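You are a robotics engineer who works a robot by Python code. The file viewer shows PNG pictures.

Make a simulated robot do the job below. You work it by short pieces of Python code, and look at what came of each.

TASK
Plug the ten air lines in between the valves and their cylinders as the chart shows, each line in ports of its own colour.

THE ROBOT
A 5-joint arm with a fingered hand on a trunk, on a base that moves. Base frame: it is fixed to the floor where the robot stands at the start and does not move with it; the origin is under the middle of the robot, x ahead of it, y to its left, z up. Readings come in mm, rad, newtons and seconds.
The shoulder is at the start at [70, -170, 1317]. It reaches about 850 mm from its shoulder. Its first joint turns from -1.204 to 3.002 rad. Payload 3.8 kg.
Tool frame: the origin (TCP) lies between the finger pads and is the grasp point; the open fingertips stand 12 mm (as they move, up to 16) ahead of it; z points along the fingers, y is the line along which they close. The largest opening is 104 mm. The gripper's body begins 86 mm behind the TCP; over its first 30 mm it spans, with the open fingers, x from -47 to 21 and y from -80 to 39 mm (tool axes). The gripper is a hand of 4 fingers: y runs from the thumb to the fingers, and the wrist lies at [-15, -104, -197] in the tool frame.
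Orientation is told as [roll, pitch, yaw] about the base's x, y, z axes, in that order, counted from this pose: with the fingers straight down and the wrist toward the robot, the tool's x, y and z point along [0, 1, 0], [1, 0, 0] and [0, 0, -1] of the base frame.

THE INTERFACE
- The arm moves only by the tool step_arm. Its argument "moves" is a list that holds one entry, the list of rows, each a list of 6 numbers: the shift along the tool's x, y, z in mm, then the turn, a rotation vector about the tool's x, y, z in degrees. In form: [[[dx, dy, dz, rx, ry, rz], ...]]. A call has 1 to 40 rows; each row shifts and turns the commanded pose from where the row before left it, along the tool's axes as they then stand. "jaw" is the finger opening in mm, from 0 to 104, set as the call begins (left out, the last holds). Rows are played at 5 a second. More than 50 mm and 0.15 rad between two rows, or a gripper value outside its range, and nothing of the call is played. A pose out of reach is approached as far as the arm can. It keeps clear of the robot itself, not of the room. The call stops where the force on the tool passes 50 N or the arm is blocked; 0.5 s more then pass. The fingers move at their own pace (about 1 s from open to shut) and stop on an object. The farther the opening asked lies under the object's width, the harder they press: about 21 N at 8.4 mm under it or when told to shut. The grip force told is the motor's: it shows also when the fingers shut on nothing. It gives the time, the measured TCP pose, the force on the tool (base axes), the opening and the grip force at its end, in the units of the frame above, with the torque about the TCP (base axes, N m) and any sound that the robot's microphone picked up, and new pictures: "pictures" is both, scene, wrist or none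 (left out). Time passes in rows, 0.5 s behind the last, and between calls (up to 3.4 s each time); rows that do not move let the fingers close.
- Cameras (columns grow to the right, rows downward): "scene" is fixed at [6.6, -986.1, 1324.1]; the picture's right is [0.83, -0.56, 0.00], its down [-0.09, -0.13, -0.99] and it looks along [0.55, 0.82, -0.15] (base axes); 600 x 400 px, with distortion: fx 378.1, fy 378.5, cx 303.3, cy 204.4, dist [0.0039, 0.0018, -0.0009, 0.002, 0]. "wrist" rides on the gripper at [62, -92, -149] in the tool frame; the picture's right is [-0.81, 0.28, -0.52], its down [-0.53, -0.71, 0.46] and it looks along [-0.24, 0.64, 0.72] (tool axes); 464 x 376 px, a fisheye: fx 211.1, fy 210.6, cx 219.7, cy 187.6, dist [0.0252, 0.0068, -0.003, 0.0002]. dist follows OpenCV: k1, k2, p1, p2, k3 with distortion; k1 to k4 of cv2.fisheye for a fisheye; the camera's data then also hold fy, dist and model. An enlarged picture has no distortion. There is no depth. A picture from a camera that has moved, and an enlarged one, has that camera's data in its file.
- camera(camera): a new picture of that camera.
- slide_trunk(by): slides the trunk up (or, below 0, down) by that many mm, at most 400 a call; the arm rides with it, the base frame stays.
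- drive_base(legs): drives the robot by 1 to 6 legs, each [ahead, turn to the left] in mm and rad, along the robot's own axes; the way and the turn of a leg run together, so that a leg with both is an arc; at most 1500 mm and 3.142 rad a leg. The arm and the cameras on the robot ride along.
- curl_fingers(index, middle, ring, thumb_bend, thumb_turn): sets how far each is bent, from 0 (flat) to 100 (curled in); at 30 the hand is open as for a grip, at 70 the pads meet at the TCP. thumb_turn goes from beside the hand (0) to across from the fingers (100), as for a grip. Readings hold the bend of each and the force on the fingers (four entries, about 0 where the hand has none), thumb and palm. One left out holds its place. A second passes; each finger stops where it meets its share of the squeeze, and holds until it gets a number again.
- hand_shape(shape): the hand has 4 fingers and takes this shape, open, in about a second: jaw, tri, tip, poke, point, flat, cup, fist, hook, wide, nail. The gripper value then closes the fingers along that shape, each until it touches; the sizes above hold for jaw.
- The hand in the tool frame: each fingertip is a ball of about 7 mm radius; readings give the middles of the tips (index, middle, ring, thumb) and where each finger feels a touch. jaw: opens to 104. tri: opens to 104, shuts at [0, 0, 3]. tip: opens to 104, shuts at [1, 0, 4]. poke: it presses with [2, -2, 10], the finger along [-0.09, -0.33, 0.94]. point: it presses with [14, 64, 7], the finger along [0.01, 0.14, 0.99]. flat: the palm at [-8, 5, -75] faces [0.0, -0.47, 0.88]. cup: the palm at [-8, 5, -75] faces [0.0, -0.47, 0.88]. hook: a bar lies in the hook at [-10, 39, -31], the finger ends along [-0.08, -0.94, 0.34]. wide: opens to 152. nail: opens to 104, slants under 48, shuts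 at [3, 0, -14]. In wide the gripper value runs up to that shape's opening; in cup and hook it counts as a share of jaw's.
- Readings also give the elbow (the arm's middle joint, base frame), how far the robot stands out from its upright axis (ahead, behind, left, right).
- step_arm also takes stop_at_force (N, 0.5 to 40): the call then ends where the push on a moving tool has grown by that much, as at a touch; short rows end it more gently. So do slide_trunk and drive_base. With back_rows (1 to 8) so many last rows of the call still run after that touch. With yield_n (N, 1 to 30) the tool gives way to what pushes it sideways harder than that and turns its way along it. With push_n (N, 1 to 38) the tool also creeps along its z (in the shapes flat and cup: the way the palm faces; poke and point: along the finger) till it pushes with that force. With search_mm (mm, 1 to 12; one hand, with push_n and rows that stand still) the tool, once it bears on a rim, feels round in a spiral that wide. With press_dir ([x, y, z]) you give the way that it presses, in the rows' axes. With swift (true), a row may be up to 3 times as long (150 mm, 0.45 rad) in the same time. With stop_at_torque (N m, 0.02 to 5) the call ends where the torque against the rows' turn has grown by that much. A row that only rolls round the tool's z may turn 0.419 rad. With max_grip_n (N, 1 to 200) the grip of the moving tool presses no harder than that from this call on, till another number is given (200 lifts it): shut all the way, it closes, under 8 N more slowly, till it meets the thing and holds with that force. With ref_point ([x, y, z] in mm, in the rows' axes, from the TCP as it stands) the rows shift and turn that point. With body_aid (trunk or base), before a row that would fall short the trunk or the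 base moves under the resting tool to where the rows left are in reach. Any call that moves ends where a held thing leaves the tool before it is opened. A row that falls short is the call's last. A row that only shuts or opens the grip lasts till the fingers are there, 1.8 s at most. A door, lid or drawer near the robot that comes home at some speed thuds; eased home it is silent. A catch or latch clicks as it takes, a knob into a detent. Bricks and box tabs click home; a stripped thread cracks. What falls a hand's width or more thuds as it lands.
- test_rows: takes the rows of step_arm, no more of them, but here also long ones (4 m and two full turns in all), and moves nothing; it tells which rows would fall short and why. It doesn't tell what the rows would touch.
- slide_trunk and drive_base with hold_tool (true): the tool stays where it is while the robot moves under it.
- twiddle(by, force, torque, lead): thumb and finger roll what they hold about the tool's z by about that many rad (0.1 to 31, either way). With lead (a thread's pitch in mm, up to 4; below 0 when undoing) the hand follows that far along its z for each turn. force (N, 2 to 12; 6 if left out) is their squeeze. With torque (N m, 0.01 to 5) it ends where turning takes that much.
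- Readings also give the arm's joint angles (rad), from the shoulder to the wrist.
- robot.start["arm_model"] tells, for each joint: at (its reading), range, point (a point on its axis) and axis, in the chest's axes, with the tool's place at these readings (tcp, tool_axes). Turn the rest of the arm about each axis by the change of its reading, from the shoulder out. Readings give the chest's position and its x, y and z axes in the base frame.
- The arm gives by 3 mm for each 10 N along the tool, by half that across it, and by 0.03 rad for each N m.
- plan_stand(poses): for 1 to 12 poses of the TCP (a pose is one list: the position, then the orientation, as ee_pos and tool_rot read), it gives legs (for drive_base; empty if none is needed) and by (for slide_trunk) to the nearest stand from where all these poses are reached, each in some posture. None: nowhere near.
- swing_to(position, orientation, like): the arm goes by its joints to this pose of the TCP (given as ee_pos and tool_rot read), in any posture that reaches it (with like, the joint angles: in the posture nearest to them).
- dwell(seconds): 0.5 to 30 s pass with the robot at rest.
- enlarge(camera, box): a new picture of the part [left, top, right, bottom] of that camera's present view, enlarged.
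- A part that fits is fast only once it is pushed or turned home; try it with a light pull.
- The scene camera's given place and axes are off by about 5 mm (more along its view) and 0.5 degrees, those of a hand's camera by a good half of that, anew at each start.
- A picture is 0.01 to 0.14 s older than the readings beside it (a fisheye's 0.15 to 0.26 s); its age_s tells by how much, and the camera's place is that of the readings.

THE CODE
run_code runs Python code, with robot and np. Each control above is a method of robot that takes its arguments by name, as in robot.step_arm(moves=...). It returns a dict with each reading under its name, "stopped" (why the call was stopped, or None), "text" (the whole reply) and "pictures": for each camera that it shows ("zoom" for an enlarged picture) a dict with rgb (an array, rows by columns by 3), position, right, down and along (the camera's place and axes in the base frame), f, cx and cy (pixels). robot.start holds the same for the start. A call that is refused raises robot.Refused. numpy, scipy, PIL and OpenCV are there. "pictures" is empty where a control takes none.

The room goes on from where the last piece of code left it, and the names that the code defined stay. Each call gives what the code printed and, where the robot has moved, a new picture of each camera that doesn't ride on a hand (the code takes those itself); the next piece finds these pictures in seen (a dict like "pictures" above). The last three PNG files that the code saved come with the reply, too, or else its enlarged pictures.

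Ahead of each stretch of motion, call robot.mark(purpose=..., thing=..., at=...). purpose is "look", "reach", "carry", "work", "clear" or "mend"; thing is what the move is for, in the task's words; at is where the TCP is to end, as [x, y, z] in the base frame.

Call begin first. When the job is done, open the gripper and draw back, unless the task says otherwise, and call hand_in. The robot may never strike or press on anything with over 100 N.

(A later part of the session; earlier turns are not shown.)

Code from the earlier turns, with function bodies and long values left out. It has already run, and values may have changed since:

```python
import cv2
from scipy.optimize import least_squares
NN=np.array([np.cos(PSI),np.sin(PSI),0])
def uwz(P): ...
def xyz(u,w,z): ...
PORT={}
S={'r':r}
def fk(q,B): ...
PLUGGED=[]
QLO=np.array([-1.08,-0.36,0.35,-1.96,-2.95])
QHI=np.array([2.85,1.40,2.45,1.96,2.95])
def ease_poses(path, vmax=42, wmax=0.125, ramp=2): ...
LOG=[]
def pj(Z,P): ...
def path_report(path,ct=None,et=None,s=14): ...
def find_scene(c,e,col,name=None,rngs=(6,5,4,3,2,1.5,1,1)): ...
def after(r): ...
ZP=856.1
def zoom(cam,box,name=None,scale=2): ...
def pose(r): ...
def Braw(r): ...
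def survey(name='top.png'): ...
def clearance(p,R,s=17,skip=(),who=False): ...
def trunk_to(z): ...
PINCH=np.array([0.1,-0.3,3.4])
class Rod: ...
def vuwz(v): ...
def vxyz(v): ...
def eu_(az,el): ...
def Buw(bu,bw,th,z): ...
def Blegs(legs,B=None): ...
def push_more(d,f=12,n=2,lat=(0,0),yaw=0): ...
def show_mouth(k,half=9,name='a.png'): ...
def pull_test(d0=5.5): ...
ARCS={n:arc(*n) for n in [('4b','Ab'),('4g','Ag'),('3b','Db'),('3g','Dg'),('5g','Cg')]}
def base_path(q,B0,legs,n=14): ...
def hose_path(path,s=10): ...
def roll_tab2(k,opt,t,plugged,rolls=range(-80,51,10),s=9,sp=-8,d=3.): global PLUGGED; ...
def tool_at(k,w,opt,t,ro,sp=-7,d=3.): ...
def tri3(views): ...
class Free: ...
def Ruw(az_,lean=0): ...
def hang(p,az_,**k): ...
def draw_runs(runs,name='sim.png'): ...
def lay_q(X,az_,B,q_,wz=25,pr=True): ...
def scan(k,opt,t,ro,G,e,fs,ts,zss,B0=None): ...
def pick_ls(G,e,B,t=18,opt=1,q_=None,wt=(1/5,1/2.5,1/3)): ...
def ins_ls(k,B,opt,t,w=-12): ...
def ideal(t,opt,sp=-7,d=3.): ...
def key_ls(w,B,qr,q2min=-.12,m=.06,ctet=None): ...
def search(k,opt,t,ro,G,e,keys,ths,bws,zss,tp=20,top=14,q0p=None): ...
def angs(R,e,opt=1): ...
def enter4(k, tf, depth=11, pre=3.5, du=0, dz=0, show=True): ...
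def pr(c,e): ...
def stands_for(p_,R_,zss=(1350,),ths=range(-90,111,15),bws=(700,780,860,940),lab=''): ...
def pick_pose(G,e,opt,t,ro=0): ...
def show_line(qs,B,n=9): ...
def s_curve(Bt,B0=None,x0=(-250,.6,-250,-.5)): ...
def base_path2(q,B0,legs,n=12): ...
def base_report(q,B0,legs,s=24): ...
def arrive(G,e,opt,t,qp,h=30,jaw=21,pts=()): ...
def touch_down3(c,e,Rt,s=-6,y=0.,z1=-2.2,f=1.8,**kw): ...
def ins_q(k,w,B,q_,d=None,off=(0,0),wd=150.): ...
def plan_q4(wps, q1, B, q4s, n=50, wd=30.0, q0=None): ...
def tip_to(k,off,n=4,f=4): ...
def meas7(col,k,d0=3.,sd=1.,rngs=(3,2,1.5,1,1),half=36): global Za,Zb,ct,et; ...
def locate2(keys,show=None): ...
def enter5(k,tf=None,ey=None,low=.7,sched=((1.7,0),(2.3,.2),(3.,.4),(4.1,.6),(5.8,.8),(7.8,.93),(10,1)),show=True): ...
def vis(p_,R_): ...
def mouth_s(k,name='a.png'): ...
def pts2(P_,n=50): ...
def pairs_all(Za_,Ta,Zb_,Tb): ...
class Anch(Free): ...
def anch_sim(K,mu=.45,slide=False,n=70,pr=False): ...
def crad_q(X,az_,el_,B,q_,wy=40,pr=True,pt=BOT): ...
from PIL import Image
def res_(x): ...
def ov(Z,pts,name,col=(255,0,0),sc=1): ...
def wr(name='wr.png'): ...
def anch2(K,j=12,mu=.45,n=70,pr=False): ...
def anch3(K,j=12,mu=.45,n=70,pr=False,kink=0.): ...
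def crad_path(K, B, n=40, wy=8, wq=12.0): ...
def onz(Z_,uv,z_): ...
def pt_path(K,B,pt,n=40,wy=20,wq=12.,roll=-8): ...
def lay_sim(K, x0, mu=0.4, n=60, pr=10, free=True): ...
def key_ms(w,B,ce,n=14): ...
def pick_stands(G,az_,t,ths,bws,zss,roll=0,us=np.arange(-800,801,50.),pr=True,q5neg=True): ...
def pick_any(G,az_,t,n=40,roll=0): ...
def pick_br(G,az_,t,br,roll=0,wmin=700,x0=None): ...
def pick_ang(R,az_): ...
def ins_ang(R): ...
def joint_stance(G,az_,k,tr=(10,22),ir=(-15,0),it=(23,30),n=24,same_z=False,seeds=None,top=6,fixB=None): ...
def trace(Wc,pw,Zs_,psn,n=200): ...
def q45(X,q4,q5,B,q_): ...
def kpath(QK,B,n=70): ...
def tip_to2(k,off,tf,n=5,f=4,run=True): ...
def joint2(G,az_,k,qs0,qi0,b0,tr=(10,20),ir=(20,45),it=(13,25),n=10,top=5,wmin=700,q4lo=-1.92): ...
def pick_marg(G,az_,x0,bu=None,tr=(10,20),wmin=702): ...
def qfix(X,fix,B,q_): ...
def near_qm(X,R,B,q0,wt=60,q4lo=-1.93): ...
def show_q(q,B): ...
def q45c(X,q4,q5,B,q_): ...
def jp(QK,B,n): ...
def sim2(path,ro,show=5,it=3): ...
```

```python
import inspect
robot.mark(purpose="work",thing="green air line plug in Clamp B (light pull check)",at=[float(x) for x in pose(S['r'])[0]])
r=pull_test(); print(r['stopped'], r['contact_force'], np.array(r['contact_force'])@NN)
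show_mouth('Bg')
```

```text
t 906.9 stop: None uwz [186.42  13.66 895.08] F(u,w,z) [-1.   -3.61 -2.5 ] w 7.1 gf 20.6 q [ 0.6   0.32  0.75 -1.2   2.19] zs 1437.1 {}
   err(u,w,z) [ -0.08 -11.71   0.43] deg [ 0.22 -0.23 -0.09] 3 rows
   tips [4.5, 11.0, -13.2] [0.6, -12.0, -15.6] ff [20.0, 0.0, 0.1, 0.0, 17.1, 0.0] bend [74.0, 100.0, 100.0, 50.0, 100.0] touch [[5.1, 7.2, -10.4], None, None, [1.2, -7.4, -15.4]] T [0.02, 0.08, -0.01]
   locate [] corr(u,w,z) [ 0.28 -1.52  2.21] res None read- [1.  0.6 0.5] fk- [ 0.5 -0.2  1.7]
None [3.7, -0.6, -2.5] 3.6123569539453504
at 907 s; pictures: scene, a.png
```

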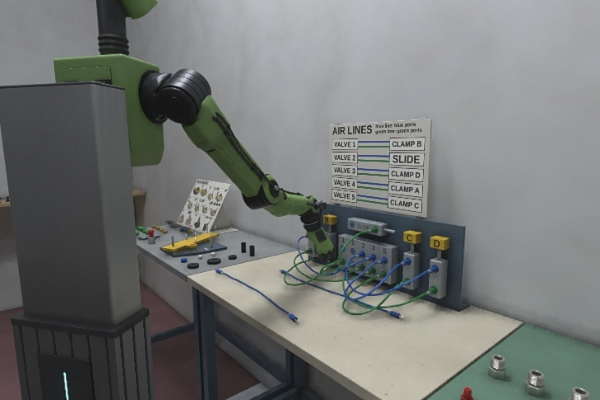

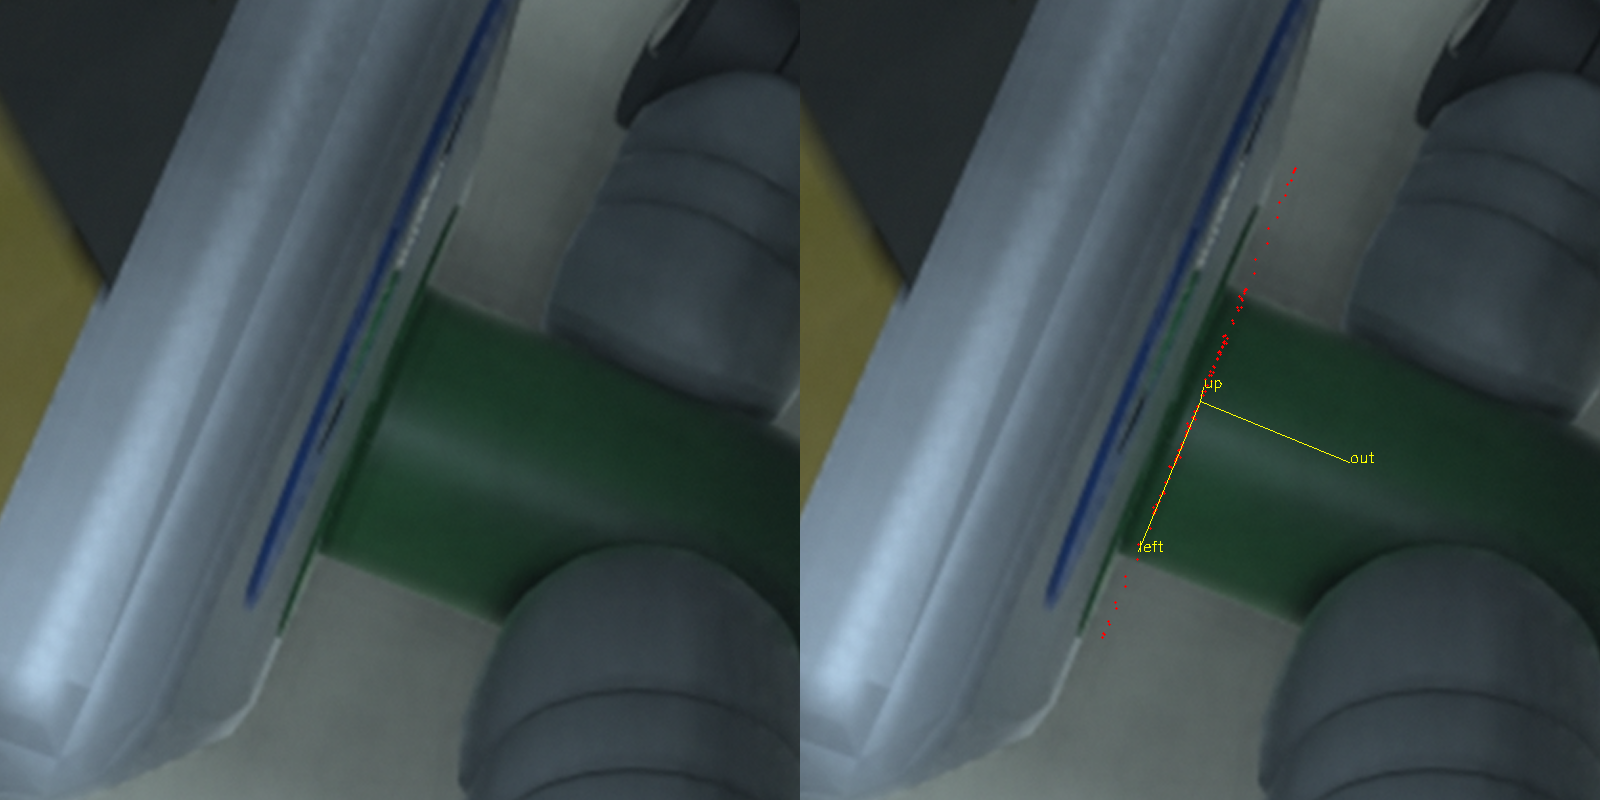

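```python
PLUGGED.append('Bg')
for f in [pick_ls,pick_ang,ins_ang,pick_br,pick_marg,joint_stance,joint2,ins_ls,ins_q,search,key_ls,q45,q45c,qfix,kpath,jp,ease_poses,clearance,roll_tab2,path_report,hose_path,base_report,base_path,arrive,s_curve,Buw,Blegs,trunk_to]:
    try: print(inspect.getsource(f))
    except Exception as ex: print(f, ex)
```

```text
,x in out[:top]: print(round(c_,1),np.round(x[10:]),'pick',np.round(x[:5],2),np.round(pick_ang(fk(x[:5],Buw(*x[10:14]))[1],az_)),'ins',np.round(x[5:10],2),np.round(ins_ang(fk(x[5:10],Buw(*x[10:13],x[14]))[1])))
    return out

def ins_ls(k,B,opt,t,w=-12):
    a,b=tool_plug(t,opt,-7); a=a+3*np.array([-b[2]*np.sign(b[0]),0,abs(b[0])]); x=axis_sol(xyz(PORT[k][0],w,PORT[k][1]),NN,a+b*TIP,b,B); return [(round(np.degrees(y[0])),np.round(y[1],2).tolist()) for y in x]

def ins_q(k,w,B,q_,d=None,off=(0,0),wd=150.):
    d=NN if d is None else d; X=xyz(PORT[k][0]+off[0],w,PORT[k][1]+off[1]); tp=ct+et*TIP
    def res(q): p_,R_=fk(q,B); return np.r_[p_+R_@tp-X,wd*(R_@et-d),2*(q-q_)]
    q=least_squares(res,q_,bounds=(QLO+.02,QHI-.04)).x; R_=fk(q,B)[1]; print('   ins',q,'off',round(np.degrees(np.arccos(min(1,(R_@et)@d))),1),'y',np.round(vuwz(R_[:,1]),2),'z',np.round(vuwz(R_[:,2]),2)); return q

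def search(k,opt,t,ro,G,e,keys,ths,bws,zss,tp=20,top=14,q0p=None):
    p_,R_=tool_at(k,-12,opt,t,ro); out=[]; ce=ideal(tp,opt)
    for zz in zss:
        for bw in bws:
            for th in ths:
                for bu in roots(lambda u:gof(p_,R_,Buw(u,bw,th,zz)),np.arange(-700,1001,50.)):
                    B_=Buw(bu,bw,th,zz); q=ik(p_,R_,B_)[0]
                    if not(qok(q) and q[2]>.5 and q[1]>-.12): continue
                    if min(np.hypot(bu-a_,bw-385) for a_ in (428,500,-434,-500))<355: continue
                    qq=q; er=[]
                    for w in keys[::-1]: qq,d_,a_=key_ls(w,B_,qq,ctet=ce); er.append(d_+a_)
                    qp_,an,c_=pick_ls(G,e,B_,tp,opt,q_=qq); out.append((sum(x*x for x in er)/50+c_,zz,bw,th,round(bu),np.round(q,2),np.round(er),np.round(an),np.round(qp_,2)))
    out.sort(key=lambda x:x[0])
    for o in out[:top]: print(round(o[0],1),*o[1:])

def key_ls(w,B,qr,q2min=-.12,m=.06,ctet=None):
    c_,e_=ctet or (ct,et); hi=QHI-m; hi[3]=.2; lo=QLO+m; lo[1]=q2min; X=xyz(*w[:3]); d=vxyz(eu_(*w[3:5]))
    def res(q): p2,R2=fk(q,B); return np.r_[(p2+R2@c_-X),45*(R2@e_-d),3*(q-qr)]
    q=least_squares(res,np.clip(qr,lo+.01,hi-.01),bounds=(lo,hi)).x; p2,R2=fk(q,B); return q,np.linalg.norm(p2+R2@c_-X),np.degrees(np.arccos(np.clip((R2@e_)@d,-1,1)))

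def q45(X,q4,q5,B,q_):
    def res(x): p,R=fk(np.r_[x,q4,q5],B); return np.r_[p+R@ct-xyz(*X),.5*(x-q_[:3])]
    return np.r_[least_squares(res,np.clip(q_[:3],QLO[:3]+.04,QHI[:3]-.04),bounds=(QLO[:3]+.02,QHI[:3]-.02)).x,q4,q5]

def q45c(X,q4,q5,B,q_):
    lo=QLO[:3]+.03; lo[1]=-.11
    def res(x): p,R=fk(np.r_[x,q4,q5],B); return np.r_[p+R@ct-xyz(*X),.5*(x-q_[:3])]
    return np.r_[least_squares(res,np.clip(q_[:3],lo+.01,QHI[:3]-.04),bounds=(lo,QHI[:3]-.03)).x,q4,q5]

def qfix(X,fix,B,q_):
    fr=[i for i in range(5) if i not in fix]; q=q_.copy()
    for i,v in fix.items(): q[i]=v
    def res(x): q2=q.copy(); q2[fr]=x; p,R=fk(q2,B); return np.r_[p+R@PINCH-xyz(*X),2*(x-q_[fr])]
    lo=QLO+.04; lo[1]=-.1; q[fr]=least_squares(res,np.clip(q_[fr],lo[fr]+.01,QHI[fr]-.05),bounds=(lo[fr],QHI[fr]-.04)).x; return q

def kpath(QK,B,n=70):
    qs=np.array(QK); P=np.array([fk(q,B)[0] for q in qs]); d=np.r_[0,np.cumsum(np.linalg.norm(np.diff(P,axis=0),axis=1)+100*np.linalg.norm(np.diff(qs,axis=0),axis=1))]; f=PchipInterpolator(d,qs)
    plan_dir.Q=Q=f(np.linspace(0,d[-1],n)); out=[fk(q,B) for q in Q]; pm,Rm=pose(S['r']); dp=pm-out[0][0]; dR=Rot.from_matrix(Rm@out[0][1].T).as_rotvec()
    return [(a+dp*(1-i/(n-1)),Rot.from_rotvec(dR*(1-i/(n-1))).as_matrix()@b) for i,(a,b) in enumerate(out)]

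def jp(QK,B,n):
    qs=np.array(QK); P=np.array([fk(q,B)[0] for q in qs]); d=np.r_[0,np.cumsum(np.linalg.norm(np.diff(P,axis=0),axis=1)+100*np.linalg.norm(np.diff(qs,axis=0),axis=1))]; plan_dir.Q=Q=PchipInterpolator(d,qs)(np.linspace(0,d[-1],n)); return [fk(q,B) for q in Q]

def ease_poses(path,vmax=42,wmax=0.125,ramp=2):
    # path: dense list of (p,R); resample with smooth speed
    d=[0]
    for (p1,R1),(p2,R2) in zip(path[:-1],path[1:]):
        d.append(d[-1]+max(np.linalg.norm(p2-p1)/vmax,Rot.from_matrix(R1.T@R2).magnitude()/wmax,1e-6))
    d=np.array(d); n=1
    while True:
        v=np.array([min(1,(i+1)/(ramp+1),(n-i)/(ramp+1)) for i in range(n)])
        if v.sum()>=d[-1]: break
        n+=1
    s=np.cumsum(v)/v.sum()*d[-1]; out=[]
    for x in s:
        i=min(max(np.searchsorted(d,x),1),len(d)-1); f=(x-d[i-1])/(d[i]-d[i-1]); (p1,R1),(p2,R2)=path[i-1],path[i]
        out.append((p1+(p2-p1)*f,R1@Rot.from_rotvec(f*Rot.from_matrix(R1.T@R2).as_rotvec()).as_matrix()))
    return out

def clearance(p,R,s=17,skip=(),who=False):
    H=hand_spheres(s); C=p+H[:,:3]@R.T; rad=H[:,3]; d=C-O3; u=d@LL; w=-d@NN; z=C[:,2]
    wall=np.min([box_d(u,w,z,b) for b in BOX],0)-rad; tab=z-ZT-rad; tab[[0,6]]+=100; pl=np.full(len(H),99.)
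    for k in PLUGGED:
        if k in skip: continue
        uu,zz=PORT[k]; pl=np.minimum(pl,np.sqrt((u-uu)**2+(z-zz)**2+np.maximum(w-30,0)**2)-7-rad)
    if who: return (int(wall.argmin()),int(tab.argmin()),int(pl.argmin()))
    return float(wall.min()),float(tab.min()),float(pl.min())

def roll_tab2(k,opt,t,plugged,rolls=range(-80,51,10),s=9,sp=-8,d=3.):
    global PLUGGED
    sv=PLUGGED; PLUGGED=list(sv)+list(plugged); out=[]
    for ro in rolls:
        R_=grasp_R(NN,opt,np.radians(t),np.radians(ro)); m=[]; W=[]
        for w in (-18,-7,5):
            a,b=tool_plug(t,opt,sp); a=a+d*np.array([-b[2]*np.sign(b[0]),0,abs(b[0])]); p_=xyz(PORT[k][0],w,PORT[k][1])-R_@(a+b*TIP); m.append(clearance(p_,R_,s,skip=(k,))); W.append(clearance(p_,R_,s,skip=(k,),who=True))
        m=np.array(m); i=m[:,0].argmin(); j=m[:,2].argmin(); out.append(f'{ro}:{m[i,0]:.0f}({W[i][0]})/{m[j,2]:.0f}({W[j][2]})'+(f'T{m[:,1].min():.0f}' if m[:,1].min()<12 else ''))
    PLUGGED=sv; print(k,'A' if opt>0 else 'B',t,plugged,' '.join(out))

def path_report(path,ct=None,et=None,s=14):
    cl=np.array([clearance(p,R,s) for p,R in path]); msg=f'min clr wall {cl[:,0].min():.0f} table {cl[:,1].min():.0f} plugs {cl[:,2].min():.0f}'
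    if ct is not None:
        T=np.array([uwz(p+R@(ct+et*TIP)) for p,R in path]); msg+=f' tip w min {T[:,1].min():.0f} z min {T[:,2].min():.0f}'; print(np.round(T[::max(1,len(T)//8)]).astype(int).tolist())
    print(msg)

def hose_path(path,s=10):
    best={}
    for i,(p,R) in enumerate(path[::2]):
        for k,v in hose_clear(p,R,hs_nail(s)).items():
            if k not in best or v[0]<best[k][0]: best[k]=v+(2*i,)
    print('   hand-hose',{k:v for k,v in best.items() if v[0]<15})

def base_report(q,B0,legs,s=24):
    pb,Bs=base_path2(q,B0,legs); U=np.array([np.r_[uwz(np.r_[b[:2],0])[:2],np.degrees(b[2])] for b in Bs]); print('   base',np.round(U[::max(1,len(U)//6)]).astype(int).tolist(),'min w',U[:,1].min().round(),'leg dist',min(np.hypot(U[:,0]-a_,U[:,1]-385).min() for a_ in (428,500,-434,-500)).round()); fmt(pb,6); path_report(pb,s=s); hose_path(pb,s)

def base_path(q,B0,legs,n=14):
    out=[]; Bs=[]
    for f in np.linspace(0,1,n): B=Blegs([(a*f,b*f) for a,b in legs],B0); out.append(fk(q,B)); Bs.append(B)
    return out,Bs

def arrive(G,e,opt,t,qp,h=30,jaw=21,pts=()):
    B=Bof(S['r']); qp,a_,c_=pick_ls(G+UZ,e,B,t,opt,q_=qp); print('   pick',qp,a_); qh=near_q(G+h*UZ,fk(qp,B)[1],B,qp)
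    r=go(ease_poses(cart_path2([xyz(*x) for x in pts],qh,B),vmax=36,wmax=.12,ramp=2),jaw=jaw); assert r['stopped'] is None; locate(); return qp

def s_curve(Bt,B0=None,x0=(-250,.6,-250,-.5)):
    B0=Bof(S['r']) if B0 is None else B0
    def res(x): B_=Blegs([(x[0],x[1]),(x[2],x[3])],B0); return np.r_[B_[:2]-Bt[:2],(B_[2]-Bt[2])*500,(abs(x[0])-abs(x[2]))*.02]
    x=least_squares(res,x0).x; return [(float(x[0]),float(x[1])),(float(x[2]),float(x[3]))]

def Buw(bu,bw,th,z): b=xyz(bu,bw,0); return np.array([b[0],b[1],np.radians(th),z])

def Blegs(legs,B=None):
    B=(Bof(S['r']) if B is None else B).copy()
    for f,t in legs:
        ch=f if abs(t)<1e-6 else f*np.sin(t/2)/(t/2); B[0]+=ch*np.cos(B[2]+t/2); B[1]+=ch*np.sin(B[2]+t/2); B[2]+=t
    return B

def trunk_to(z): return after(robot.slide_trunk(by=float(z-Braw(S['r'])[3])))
at 907 s; pictures: none, as the robot has not moved
```

```python
Zs=survey('top.png'); Z=zoom('scene',[190,200,460,380],'b.png'); wr()
```

```text
at 907 s; pictures: top.png, b.png, wr.png
```

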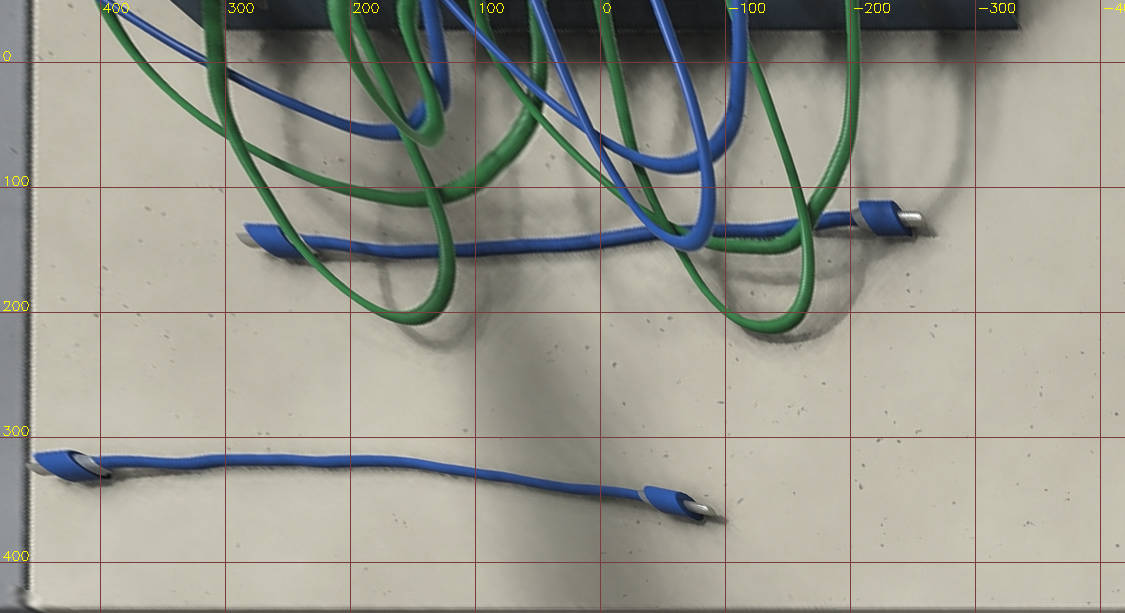

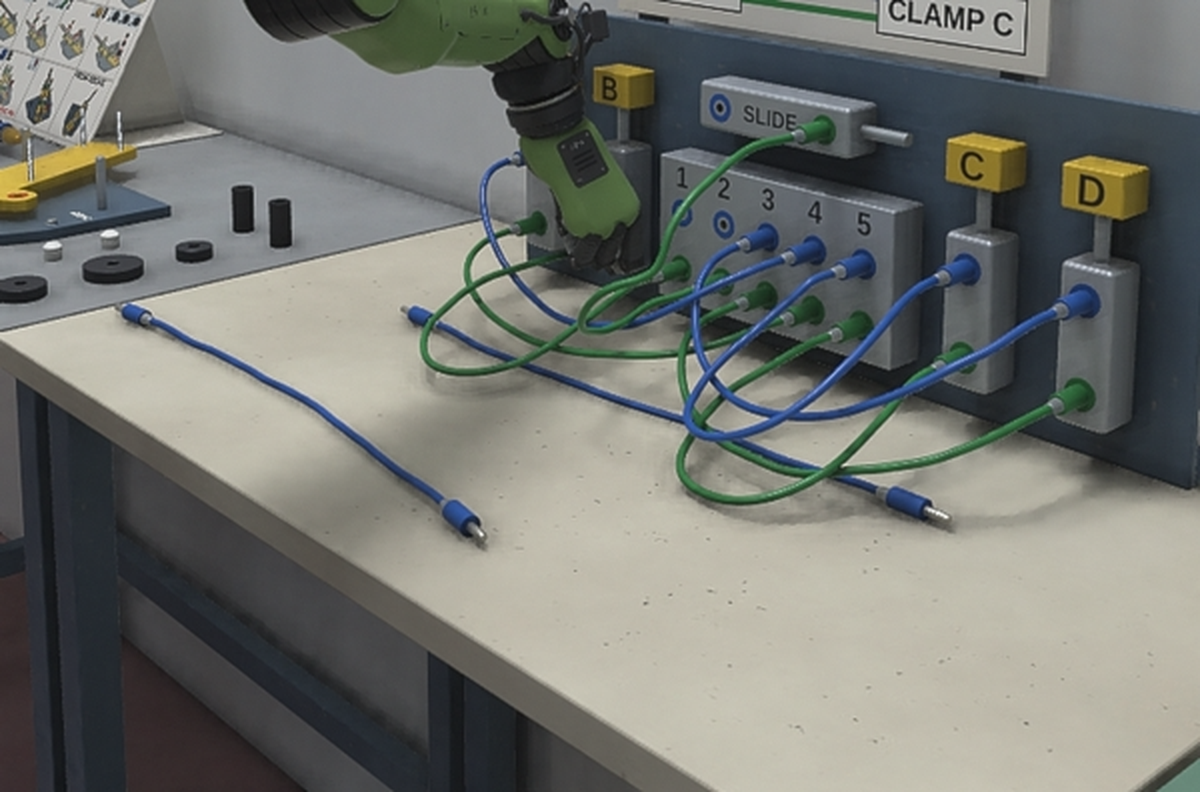

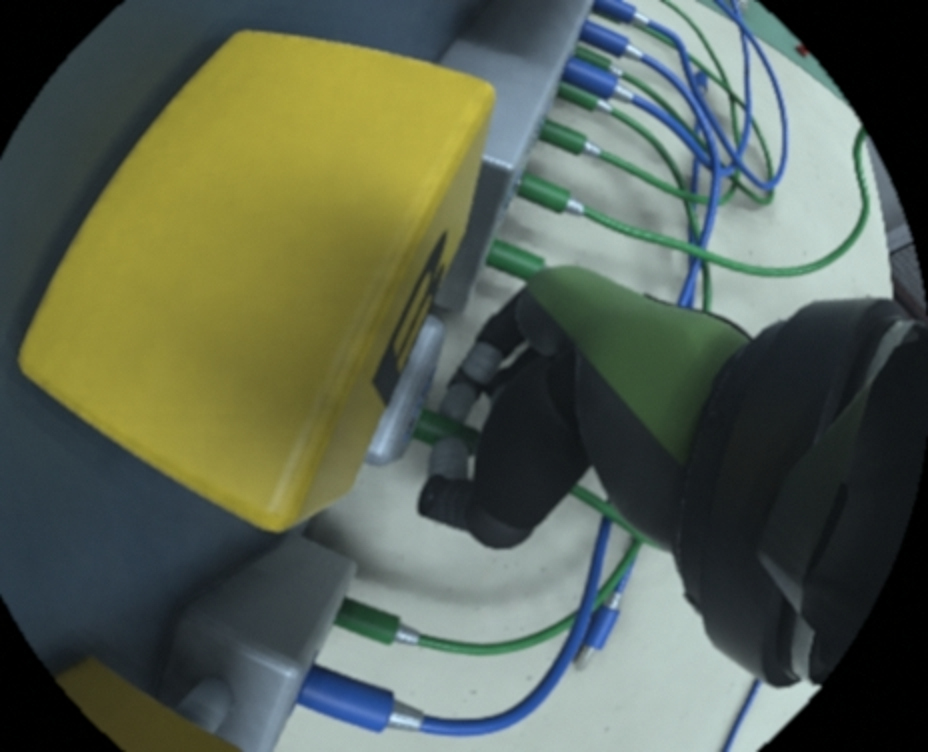

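```python
for n_,x in ARCS.items(): print(n_,np.round(x[::max(1,len(x)//12)]).astype(int).tolist())
c6r,e6r,_=find_scene(xyz(-57,352,ZP),vxyz(eu_(168,0)),'b','a.png'); print(uwz(c6r),np.degrees(np.arctan2(vuwz(e6r)[1],vuwz(e6r)[0])))
c6l,e6l,_=find_scene(xyz(422,323,ZP),vxyz(eu_(0,0)),'b'); print(uwz(c6l),np.degrees(np.arctan2(vuwz(e6l)[1],vuwz(e6l)[0])))
c3l,e3l,_=find_scene(xyz(262,143,ZP),vxyz(eu_(-5,0)),'b'); print(uwz(c3l),np.degrees(np.arctan2(vuwz(e3l)[1],vuwz(e3l)[0])))
rl=range(-30,41,10)
for t in (15,22,30):
    roll_tab2('2b',1,t,[],rl); roll_tab2('2b',1,t,['1b','Bb'],rl); roll_tab2('1b',1,t,[],rl); roll_tab2('1b',1,t,['2b','Sb'],rl); roll_tab2('Sb',1,t,['1b','2b','Bb'],rl); roll_tab2('Bb',1,t,['1b','2b','Sb'],rl); print()
```

```text
('4b', 'Ab') [[-46, 13, 954], [-44, 55, 953], [-29, 88, 949], [-5, 113, 944], [26, 132, 939], [59, 144, 936], [95, 150, 936], [131, 150, 938], [166, 144, 942], [200, 132, 949], [230, 113, 957], [253, 87, 964], [268, 55, 970], [270, 13, 971]]
('4g', 'Ag') [[-46, 13, 906], [-44, 55, 906], [-30, 87, 901], [-5, 113, 895], [25, 132, 888], [58, 144, 884], [94, 150, 881], [130, 150, 881], [165, 144, 884], [199, 132, 888], [229, 113, 895], [253, 87, 901], [268, 55, 906], [270, 13, 906]]
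('3b', 'Db') [[0, 13, 954], [-1, 55, 953], [-10, 89, 948], [-28, 120, 941], [-53, 145, 934], [-84, 162, 929], [-119, 171, 927], [-155, 171, 929], [-189, 162, 935], [-219, 145, 944], [-243, 120, 954], [-260, 89, 964], [-269, 55, 970], [-270, 13, 971]]
('3g', 'Dg') [[0, 13, 906], [-1, 55, 906], [-10, 89, 900], [-27, 120, 892], [-52, 145, 883], [-82, 162, 876], [-117, 172, 872], [-153, 172, 872], [-187, 162, 876], [-218, 145, 883], [-243, 120, 892], [-260, 89, 900], [-269, 55, 906], [-270, 13, 906]]
('5g', 'Cg') [[-92, 13, 906], [-91, 55, 905], [-84, 90, 899], [-77, 124, 888], [-77, 157, 875], [-90, 188, 862], [-118, 208, 853], [-154, 208, 853], [-182, 188, 862], [-194, 157, 875], [-194, 124, 888], [-188, 90, 899], [-181, 55, 905], [-180, 13, 906]]
('5b', 'Cb') [[-92, 13, 954], [-91, 55, 952], [-85, 90, 945], [-79, 123, 933], [-81, 157, 920], [-96, 188, 909], [-125, 208, 906], [-160, 208, 912], [-186, 188, 926], [-197, 157, 942], [-195, 124, 955], [-188, 90, 964], [-181, 55, 970], [-180, 13, 971]]
('2g', 'Sg') [[46, 13, 906], [47, 59, 906], [42, 101, 908], [31, 142, 914], [16, 175, 925], [2, 197, 944], [-15, 205, 960], [-29, 206, 969], [-47, 197, 978], [-61, 179, 1000], [-63, 161, 1023], [-64, 136, 1038], [-60, 99, 1047], [-57, 52, 1049]]
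  fit c [ 522.69 -166.33  856.09] uwz [-61.79 354.53 856.09] e(u,w,z) [-0.977, 0.213, 0.01] n [73] med 0.01 sd [0.34 0.55 0.3  0.19 0.21]
[-61.79 354.53 856.09] 167.72532076136625
  fit c [499.48 312.66 856.04] uwz [416.87 325.29 856.04] e(u,w,z) [0.998, 0.067, -0.017] n [69] med 0.09 sd [0.34 0.94 0.32 0.34 0.26]
[416.87 325.29 856.04] 3.8255315626005677
  fit c [695.35 166.78 856.05] uwz [250.47 146.53 856.05] e(u,w,z) [0.998, -0.062, -0.012] n [58] med 0.08 sd [0.47 0.84 0.31 0.44 0.3 ]
[250.47 146.53 856.05] -3.542191306075512
2b A 15 [] -30:-13(27)/16(1) -20:-14(27)/11(1) -10:10(27)/7(1) 0:12(1)/4(2) 10:12(1)/-2(2) 20:12(1)/-6(2) 30:12(1)/-11(3) 40:12(1)/-6(3)
2b A 15 ['1b', 'Bb'] -30:-13(27)/-13(8) -20:-14(27)/-5(8) -10:10(27)/-4(7) 0:12(1)/1(7) 10:12(1)/-2(2) 20:12(1)/-6(2) 30:12(1)/-11(3) 40:12(1)/-6(3)
1b A 15 [] -30:-22(27)/32(6) -20:-12(27)/34(6) -10:12(1)/36(6) 0:12(1)/37(0) 10:12(1)/34(3) 20:12(1)/29(3) 30:12(1)/27(4) 40:12(1)/20(4)
1b A 15 ['2b', 'Sb'] -30:-22(27)/16(1) -20:-12(27)/11(1) -10:12(1)/7(1) 0:12(1)/4(2) 10:12(1)/-2(2) 20:12(1)/-6(2) 30:12(1)/-11(3) 40:12(1)/-8(24)
Sb A 15 ['1b', '2b', 'Bb'] -30:12(1)/70(1) -20:12(1)/66(2) -10:12(1)/59(3) 0:12(1)/51(3) 10:12(1)/45(3) 20:12(1)/41(3) 30:12(1)/37(4) 40:12(1)/31(4)
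Bb A 15 ['1b', '2b', 'Sb'] -30:12(1)/13(9) -20:13(1)/21(9) -10:13(6)/32(9) 0:13(6)/40(8) 10:13(6)/39(3) 20:13(6)/32(3) 30:13(6)/27(3) 40:13(1)/25(3)

2b A 22 [] -30:-2(27)/16(1) -20:-1(27)/11(1) -10:12(1)/7(1) 0:12(1)/4(2) 10:12(1)/-2(2) 20:12(1)/-6(3) 30:12(1)/-12(3) 40:12(1)/-6(3)
2b A 22 ['1b', 'Bb'] -30:-2(27)/-14(8) -20:-1(27)/-6(8) -10:12(1)/-4(7) 0:12(1)/0(7) 10:12(1)/-2(2) 20:12(1)/-6(3) 30:12(1)/-12(3) 40:12(1)/-6(3)
1b A 22 [] -30:-3(27)/32(6) -20:-1(27)/34(6) -10:12(1)/36(6) 0:12(1)/37(0) 10:12(1)/34(3) 20:12(1)/30(3) 30:12(1)/27(4) 40:12(1)/20(4)
1b A 22 ['2b', 'Sb'] -30:-3(27)/16(1) -20:-1(27)/11(1) -10:12(1)/7(1) 0:12(1)/4(2) 10:12(1)/-2(2) 20:12(1)/-6(3) 30:12(1)/-12(3) 40:12(1)/-6(3)
Sb A 22 ['1b', '2b', 'Bb'] -30:12(1)/70(1) -20:12(1)/66(2) -10:12(1)/58(3) 0:12(1)/51(3) 10:12(1)/45(3) 20:12(1)/41(3) 30:12(1)/38(4) 40:12(1)/32(4)
Bb A 22 ['1b', '2b', 'Sb'] -30:12(1)/14(9) -20:13(1)/21(9) -10:13(6)/31(9) 0:13(6)/40(8) 10:13(6)/38(3) 20:13(6)/32(3) 30:13(6)/27(3) 40:13(1)/26(4)

2b A 30 [] -30:13(1)/16(1) -20:13(1)/12(1) -10:13(1)/8(1) 0:13(1)/4(2) 10:13(1)/-2(2) 20:13(1)/-7(3) 30:13(1)/-12(3) 40:13(1)/-5(3)
2b A 30 ['1b', 'Bb'] -30:13(1)/-14(8) -20:13(1)/-7(8) -10:13(1)/-4(7) 0:13(1)/0(7) 10:13(1)/-2(2) 20:13(1)/-7(3) 30:13(1)/-12(3) 40:13(1)/-5(3)
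1b A 30 [] -30:13(1)/32(6) -20:13(1)/34(6) -10:13(1)/36(6) 0:13(1)/37(0) 10:13(1)/34(3) 20:13(1)/30(3) 30:13(1)/28(4) 40:13(1)/22(4)
1b A 30 ['2b', 'Sb'] -30:13(1)/16(1) -20:13(1)/12(1) -10:13(1)/8(1) 0:13(1)/4(2) 10:13(1)/-2(2) 20:13(1)/-7(3) 30:13(1)/-12(3) 40:13(1)/-5(3)
Sb A 30 ['1b', '2b', 'Bb'] -30:13(1)/70(1) -20:13(1)/66(3) -10:13(1)/58(3) 0:13(1)/51(3) 10:13(1)/45(3) 20:13(1)/42(3) 30:13(1)/38(4) 40:13(1)/33(4)
Bb A 30 ['1b', '2b', 'Sb'] -30:13(1)/15(9) -20:13(6)/22(9) -10:13(6)/31(9) 0:13(6)/39(8) 10:13(6)/38(3) 20:13(6)/32(3) 30:13(6)/28(3) 40:13(6)/26(3)
at 907 s; pictures: a.png
```

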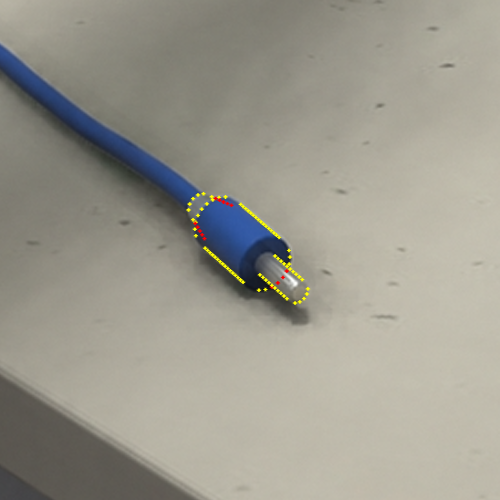

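```python
G6=c6r-6*e6r; G6[2]=ZP-2
x=pick_marg(G6,167.7,np.r_[.7,.5,.6,-1.9,2.8,500,720,0,1310])
for bu in (200,300,400,500,600): x=pick_marg(G6,167.7,np.r_[.7,.5,.6,-1.9,2.8,bu,720,0,1310],bu=bu)
print('joint')
o=joint2(G6,167.7,'2b',[.7,.5,.6,-1.9,2.8],[.3,.7,.9,-1.5,2.4],[450,730,10,1310],ir=(-12,-2),it=(15,28),n=12)
print('ins only')
for bu,bw,th,z in [(500,720,0,1310),(450,720,10,1310),(400,720,20,1310),(300,720,30,1350),(200,740,40,1400)]: print(bu,th,ins_ls('2b',Buw(bu,bw,th,z),1,20))
```

```text
1.7 [ 557.  730.    9. 1268.] [ 0.72  0.75  0.47 -1.85  2.82] [ 1.4 20.4 -0.2]
11.0 [ 205.  702.   -7. 1480.] [ 0.54 -0.01  0.51 -1.7   2.93] [ 8.8 -7.8 -0.4]
7.1 [ 303.  712.   -6. 1437.] [ 0.58  0.14  0.59 -1.82  2.93] [ 5.6 -0.6 -0. ]
3.7 [ 401.  734.   -2. 1379.] [ 0.71  0.33  0.49 -1.83  2.91] [ 2.6  6.5 -0. ]
2.1 [ 500.  735.    4. 1312.] [ 0.75  0.57  0.47 -1.86  2.84] [ 1.8 13.5 -0.2]
2.3 [ 600.  720.   11. 1220.] [ 0.74  0.87  0.46 -1.87  2.73] [ 1.7 21.7 -0.3]
joint
0.9 [ 638.  707.   14. 1150. 1165.] pick [ 0.79  1.02  0.45 -1.92  2.59] [ 2. 21. -0.] ins [ 0.89  0.79  0.88 -1.24  1.36] [ 0. 28. -2.]
0.9 [ 638.  707.   14. 1150. 1165.] pick [ 0.79  1.02  0.45 -1.92  2.59] [ 2. 21. -0.] ins [ 0.89  0.79  0.88 -1.24  1.36] [ 0. 28. -2.]
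0.9 [ 638.  707.   14. 1150. 1165.] pick [ 0.79  1.02  0.45 -1.92  2.59] [ 2. 21. -0.] ins [ 0.89  0.79  0.88 -1.24  1.36] [ 0. 28. -2.]
0.9 [ 638.  707.   14. 1150. 1165.] pick [ 0.79  1.02  0.45 -1.92  2.59] [ 2. 21. -0.] ins [ 0.89  0.79  0.88 -1.24  1.36] [ 0. 28. -2.]
0.9 [ 638.  707.   14. 1150. 1165.] pick [ 0.79  1.02  0.45 -1.92  2.59] [ 2. 21. -0.] ins [ 0.89  0.79  0.88 -1.24  1.36] [ 0. 28. -2.]
ins only
500 0 []
450 10 [(18, [0.84, 0.43, 0.86, -1.39, 1.52])]
400 20 [(11, [0.61, 0.56, 1.18, -1.54, 1.69])]
300 30 [(10, [0.42, 0.59, 1.32, -1.61, 1.92])]
200 40 [(12, [0.38, 0.58, 1.2, -1.54, 2.1])]
at 907 s; pictures: none, as the robot has not moved
```

```python
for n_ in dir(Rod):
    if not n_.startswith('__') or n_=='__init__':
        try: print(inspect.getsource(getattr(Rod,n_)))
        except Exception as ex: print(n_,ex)
zz=[Braw(r)[3] for r in LOG if 'joint_angles' in r or True]
print(min(zz),max(zz))
print([k for k in S['r'].keys()])
print(S['r']['text'][:1800])
UB=np.array([np.r_[uwz(np.r_[Braw(r)[:2],0])[:2],np.degrees(Braw(r)[2]),Braw(r)[3]] for r in LOG]); U2=np.unique(np.round(UB/[20,20,5,50])*[20,20,5,50],axis=0); print(U2[U2[:,0]>300].astype(int).tolist()); print(UB[UB[:,3].argmin()])
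```

```text
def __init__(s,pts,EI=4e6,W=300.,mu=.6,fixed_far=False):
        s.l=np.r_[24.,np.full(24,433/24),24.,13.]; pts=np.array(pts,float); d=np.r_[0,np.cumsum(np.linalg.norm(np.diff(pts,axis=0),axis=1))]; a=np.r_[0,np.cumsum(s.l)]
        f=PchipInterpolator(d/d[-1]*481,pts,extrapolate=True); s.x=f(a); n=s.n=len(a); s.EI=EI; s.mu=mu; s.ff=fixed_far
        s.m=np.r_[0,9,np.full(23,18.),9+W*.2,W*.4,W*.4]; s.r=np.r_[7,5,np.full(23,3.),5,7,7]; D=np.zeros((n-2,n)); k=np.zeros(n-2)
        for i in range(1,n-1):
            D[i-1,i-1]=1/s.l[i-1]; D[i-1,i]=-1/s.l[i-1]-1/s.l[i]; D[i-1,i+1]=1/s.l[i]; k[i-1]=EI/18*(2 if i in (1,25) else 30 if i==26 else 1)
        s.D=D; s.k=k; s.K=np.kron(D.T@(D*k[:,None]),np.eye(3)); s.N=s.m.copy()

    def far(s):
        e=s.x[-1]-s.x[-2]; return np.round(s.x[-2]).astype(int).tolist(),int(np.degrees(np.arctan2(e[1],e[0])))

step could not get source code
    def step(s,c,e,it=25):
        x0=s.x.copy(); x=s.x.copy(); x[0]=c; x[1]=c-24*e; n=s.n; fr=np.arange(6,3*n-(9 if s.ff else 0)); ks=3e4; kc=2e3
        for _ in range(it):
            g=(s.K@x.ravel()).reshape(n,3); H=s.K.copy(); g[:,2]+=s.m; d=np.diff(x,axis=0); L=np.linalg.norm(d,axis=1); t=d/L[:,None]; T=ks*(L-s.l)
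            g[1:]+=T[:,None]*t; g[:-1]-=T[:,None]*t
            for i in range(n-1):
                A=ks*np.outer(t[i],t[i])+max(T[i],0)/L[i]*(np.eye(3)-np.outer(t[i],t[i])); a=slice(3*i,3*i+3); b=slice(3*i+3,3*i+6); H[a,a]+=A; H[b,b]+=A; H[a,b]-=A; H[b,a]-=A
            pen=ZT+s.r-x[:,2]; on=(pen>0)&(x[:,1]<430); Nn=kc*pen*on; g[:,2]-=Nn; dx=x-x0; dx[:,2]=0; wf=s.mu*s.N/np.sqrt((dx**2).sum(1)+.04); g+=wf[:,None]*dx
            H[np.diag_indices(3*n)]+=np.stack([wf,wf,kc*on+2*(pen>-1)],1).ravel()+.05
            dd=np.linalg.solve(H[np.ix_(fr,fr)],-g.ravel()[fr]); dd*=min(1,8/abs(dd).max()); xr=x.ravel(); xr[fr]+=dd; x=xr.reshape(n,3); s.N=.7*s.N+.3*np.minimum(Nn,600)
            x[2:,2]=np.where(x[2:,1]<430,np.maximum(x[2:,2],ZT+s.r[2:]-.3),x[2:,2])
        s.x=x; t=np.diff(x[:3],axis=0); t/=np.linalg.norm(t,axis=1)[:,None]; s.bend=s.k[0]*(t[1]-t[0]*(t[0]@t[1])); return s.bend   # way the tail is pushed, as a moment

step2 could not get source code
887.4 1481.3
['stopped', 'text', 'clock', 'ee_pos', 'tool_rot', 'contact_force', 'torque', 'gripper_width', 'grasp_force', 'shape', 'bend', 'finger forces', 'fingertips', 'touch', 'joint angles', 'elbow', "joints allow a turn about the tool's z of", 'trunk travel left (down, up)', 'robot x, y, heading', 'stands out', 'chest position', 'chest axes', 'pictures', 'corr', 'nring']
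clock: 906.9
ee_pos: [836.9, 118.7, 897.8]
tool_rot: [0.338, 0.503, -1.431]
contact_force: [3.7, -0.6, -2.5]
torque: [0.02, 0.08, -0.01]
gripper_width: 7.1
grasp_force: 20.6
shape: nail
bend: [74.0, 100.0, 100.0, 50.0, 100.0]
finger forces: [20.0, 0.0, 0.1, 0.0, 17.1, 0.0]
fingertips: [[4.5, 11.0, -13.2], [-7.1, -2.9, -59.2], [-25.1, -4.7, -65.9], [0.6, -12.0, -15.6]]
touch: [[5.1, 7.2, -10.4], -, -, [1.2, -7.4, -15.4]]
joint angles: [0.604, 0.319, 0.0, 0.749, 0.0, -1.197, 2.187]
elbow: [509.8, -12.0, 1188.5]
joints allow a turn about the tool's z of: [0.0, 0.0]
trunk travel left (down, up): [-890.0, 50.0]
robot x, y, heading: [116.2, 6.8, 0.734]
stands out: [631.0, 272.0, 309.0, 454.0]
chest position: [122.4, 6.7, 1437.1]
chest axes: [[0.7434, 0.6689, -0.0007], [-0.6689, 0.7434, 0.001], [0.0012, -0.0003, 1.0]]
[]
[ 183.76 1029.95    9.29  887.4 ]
at 907 s; pictures: none, as the robot has not moved
```

```python
cands=[(UB[i,0],UB[i,1],i) for i,r in enumerate(LOG) if 'scene' in r.get('pictures',{})]
cands.sort(); print(len(cands),np.round(cands[:6]).tolist()); cands2=sorted(cands,key=lambda x:-x[1]); print(np.round(cands2[:6]).tolist())
def foot(Cm,bu,bw,name,r_=310):
    im=cv2.resize(Cm['rgb'],(1200,800),interpolation=cv2.INTER_CUBIC).copy()
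    for zz_ in (0,450):
        for a in np.arange(0,360,4):
            P=xyz(bu+r_*np.cos(np.radians(a)),bw+r_*np.sin(np.radians(a)),zz_); uv=pj(Cm,P); cv2.circle(im,(int(2*uv[0]),int(2*uv[1])),2,(255,0,0) if zz_==0 else (255,255,0),-1)
    Image.fromarray(im).save(name)
foot(LOG[cands2[0][2]]['pictures']['scene'],630,715,'a.png'); foot(LOG[cands[0][2]]['pictures']['scene'],630,715,'b.png')
```

```text
22 [[-221.0, 759.0, 284.0], [1.0, 833.0, 320.0], [142.0, 829.0, 113.0], [142.0, 828.0, 96.0], [142.0, 828.0, 102.0], [142.0, 828.0, 41.0]]
[[184.0, 1031.0, 248.0], [214.0, 847.0, 260.0], [1.0, 833.0, 320.0], [142.0, 829.0, 113.0], [142.0, 828.0, 96.0], [142.0, 828.0, 50.0]]
at 907 s; pictures: a.png, b.png
```

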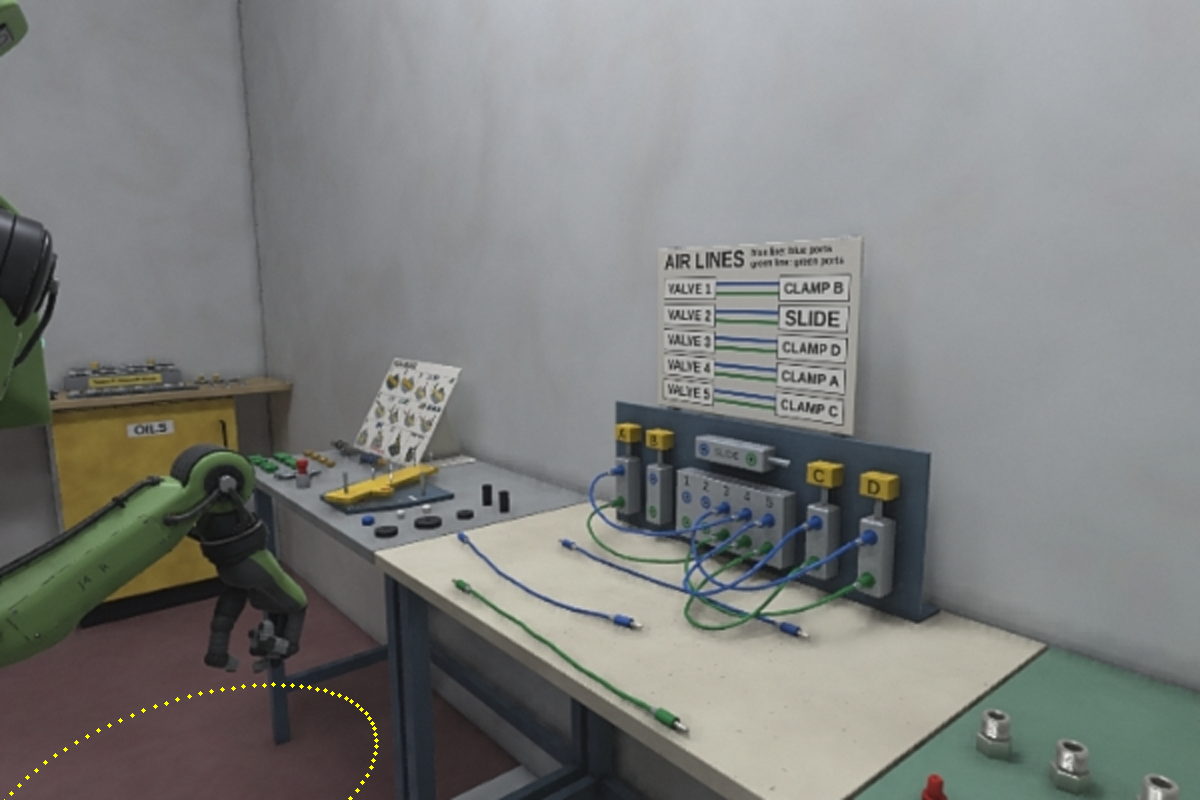

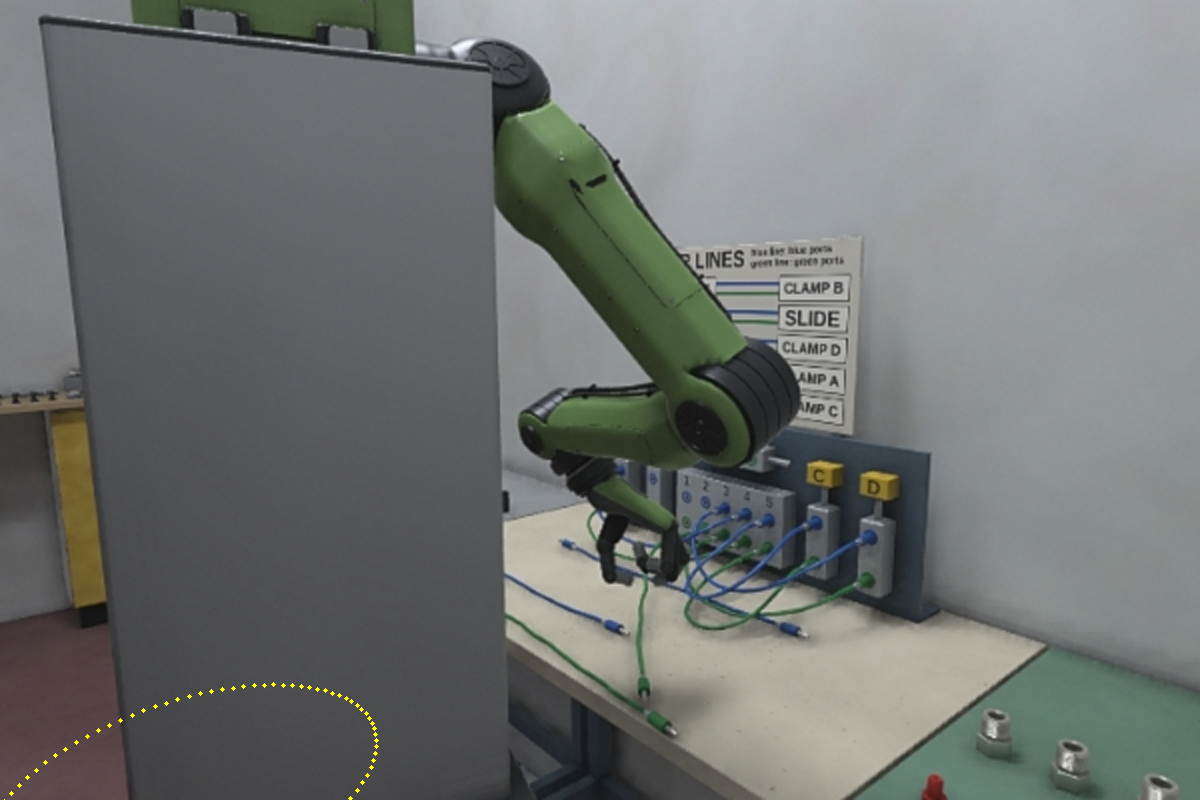

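```python
print(QLO,QHI)
band=lambda v,r: v-np.clip(v,*r)
def marg(q): return [25*max(0,.15-v) for v in (q[3]+1.96,q[1]+.15,q[2]-.35,2.95-abs(q[4]),2.45-q[2],q[0]-QLO[0])]
def task_res(T,q,B):
    p,R=fk(q,B)
    if T[0]=='p': a=pick_ang(R,T[2]); return np.r_[p+R@PINCH-T[1],a[0]*.6,band(a[1],T[3])*.5,band(a[2],T[4] if len(T)>4 else (0,0))*1.5,marg(q)],a
    b=ins_ang(R); return np.r_[p+R@PINCH+NN*37-xyz(PORT[T[1]][0],-12,PORT[T[1]][1]),b[0],band(b[1],T[2]),band(b[2],T[3]),marg(q)],b
def task_at(T,bu,bw,seeds,th=None,zlo=1120):
    lo=np.r_[QLO+.02,-60 if th is None else th-.01,zlo]; lo[1]=-.125; hi=np.r_[QHI-.02,130 if th is None else th+.01,1480]; best=None
    for x0 in seeds:
        s_=least_squares(lambda x:task_res(T,x[:5],Buw(bu,bw,x[5],x[6]))[0],np.clip(x0,lo+.001,hi-.001),bounds=(lo,hi),x_scale=[.01]*5+[1,5],max_nfev=100)
        if best is None or s_.cost<best.cost: best=s_
    x=best.x; return np.sqrt(2*best.cost),x,task_res(T,x[:5],Buw(bu,bw,x[5],x[6]))[1]
def show_task(nm,o): print('  ',nm,round(o[0],1),np.round(o[1][5:]).astype(int).tolist(),np.round(o[1][:5],2),np.round(o[2]))
T1=('p',G6,167.7,(12,22)); T2=('i','2b',(16,27),(-8,-4)); T3=('p',xyz(355,308,854),15,(12,20)); T4=('i','Sb',(16,27),(-10,35)); T5=('p',xyz(244,147,854),-3.5,(8,16)); T6=('i','1b',(16,27),(-9,-5)); T7=('i','Bb',(16,27),(-5,35))
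sP=[[.7,.7,.5,-1.85,2.8,8,1280]]; sI=[[.8,.8,.9,-1.3,1.4,14,1170],[.3,.9,1.2,-1.4,1.8,40,1200]]; sL=[[.3,.1,1.7,-1.5,.3,0,1400],[-.5,.5,2,-1,.5,40,1400],[0,.3,2,-1.3,0,10,1300]]
for bu in (450,520,580,640):
    for bw in (725,):
        print(bu,bw)
        for nm,T,sd in (('pickR',T1,sP),('2b',T2,sI),('pickL',T3,sL),('Sb',T4,sI),('L3',T5,sL),('1b',T6,sI),('Bb',T7,sI)): show_task(nm,task_at(T,bu,bw,sd))
```

```text
[-1.08 -0.36  0.35 -1.96 -2.95] [2.85 1.4  2.45 1.96 2.95]
450 725
   pickR 2.7 [0, 1358] [ 0.71  0.43  0.48 -1.84  2.88] [ 2. 10. -0.]
   2b 0.0 [30, 1251] [ 0.31  0.91  1.38 -1.54  1.89] [-0. 26. -8.]
   pickL 0.0 [48, 1423] [-0.74  0.63  1.79 -0.42  1.11] [ 0. 12. -0.]
   Sb 0.0 [29, 1247] [ 0.47  0.94  1.5  -1.74  1.74] [ 0. 27. -9.]
   L3 3.4 [-2, 1120] [ 0.58 -0.07  1.79 -1.73 -0.01] [-2.  3. -0.]
   1b 0.0 [32, 1213] [ 0.49  0.87  1.39 -1.81  1.7 ] [ 0. 16. -5.]
   Bb 0.0 [37, 1284] [ 0.34  0.81  1.49 -1.81  1.94] [-0. 21. -2.]
520 725
   pickR 1.7 [5, 1306] [ 0.73  0.62  0.47 -1.85  2.83] [ 1. 15. -0.]
   2b 0.0 [27, 1250] [ 0.44  0.9   1.16 -1.42  1.71] [-0. 22. -8.]
   pickL 0.0 [45, 1436] [-0.8   0.72  1.65 -0.22  1.17] [-0. 12. -0.]
   Sb 0.0 [20, 1219] [ 0.97  0.76  1.05 -1.7   1.36] [ 0. 19.  7.]
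   L3 5.2 [-10, 1120] [ 0.66 -0.1   1.63 -1.66 -0.13] [-4.  0. -0.]
   1b 0.0 [30, 1251] [ 0.35  0.92  1.3  -1.52  1.81] [-0. 23. -9.]
   Bb 0.0 [22, 1226] [ 0.72  0.63  1.31 -1.81  1.61] [ 0. 18. 10.]
580 725
   pickR 1.6 [11, 1247] [ 0.71  0.81  0.47 -1.85  2.8 ] [ 1. 23. -0.]
   2b 0.0 [20, 1188] [ 0.72  0.85  1.04 -1.34  1.51] [ 0. 26. -4.]
   pickL 0.0 [41, 1417] [-0.86  0.87  1.63 -0.11  1.26] [-0. 12.  0.]
   Sb 0.0 [18, 1207] [ 0.94  0.82  1.02 -1.51  1.37] [-0. 25.  1.]
   L3 6.6 [-17, 1120] [ 0.75 -0.12  1.46 -1.57 -0.21] [-5. -2. -0.]
   1b 0.0 [27, 1251] [ 0.43  0.92  1.14 -1.36  1.73] [-0. 23. -9.]
   Bb 0.0 [21, 1205] [ 0.82  0.68  1.16 -1.76  1.48] [-0. 16.  9.]
640 725
   pickR 3.4 [17, 1142] [ 0.76  1.07  0.44 -1.88  2.62] [ 3. 25. -0.]
   2b 0.0 [23, 1219] [ 0.69  0.93  0.78 -1.06  1.51] [-0. 27. -8.]
   pickL 0.0 [42, 1441] [-0.85  0.85  1.37  0.13  1.26] [-0. 12. -0.]
   Sb 0.0 [21, 1196] [ 0.9   0.96  0.92 -1.32  1.34] [ 0. 27. -7.]
   L3 8.1 [-22, 1124] [ 0.84 -0.12  1.26 -1.46 -0.28] [-6. -5. -0.]
   1b 0.0 [20, 1181] [ 0.72  0.86  1.01 -1.3   1.5 ] [ 0. 27. -5.]
   Bb 0.0 [25, 1249] [ 0.52  0.86  1.21 -1.48  1.67] [ 0. 23. -5.]
at 907 s; pictures: none, as the robot has not moved
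```

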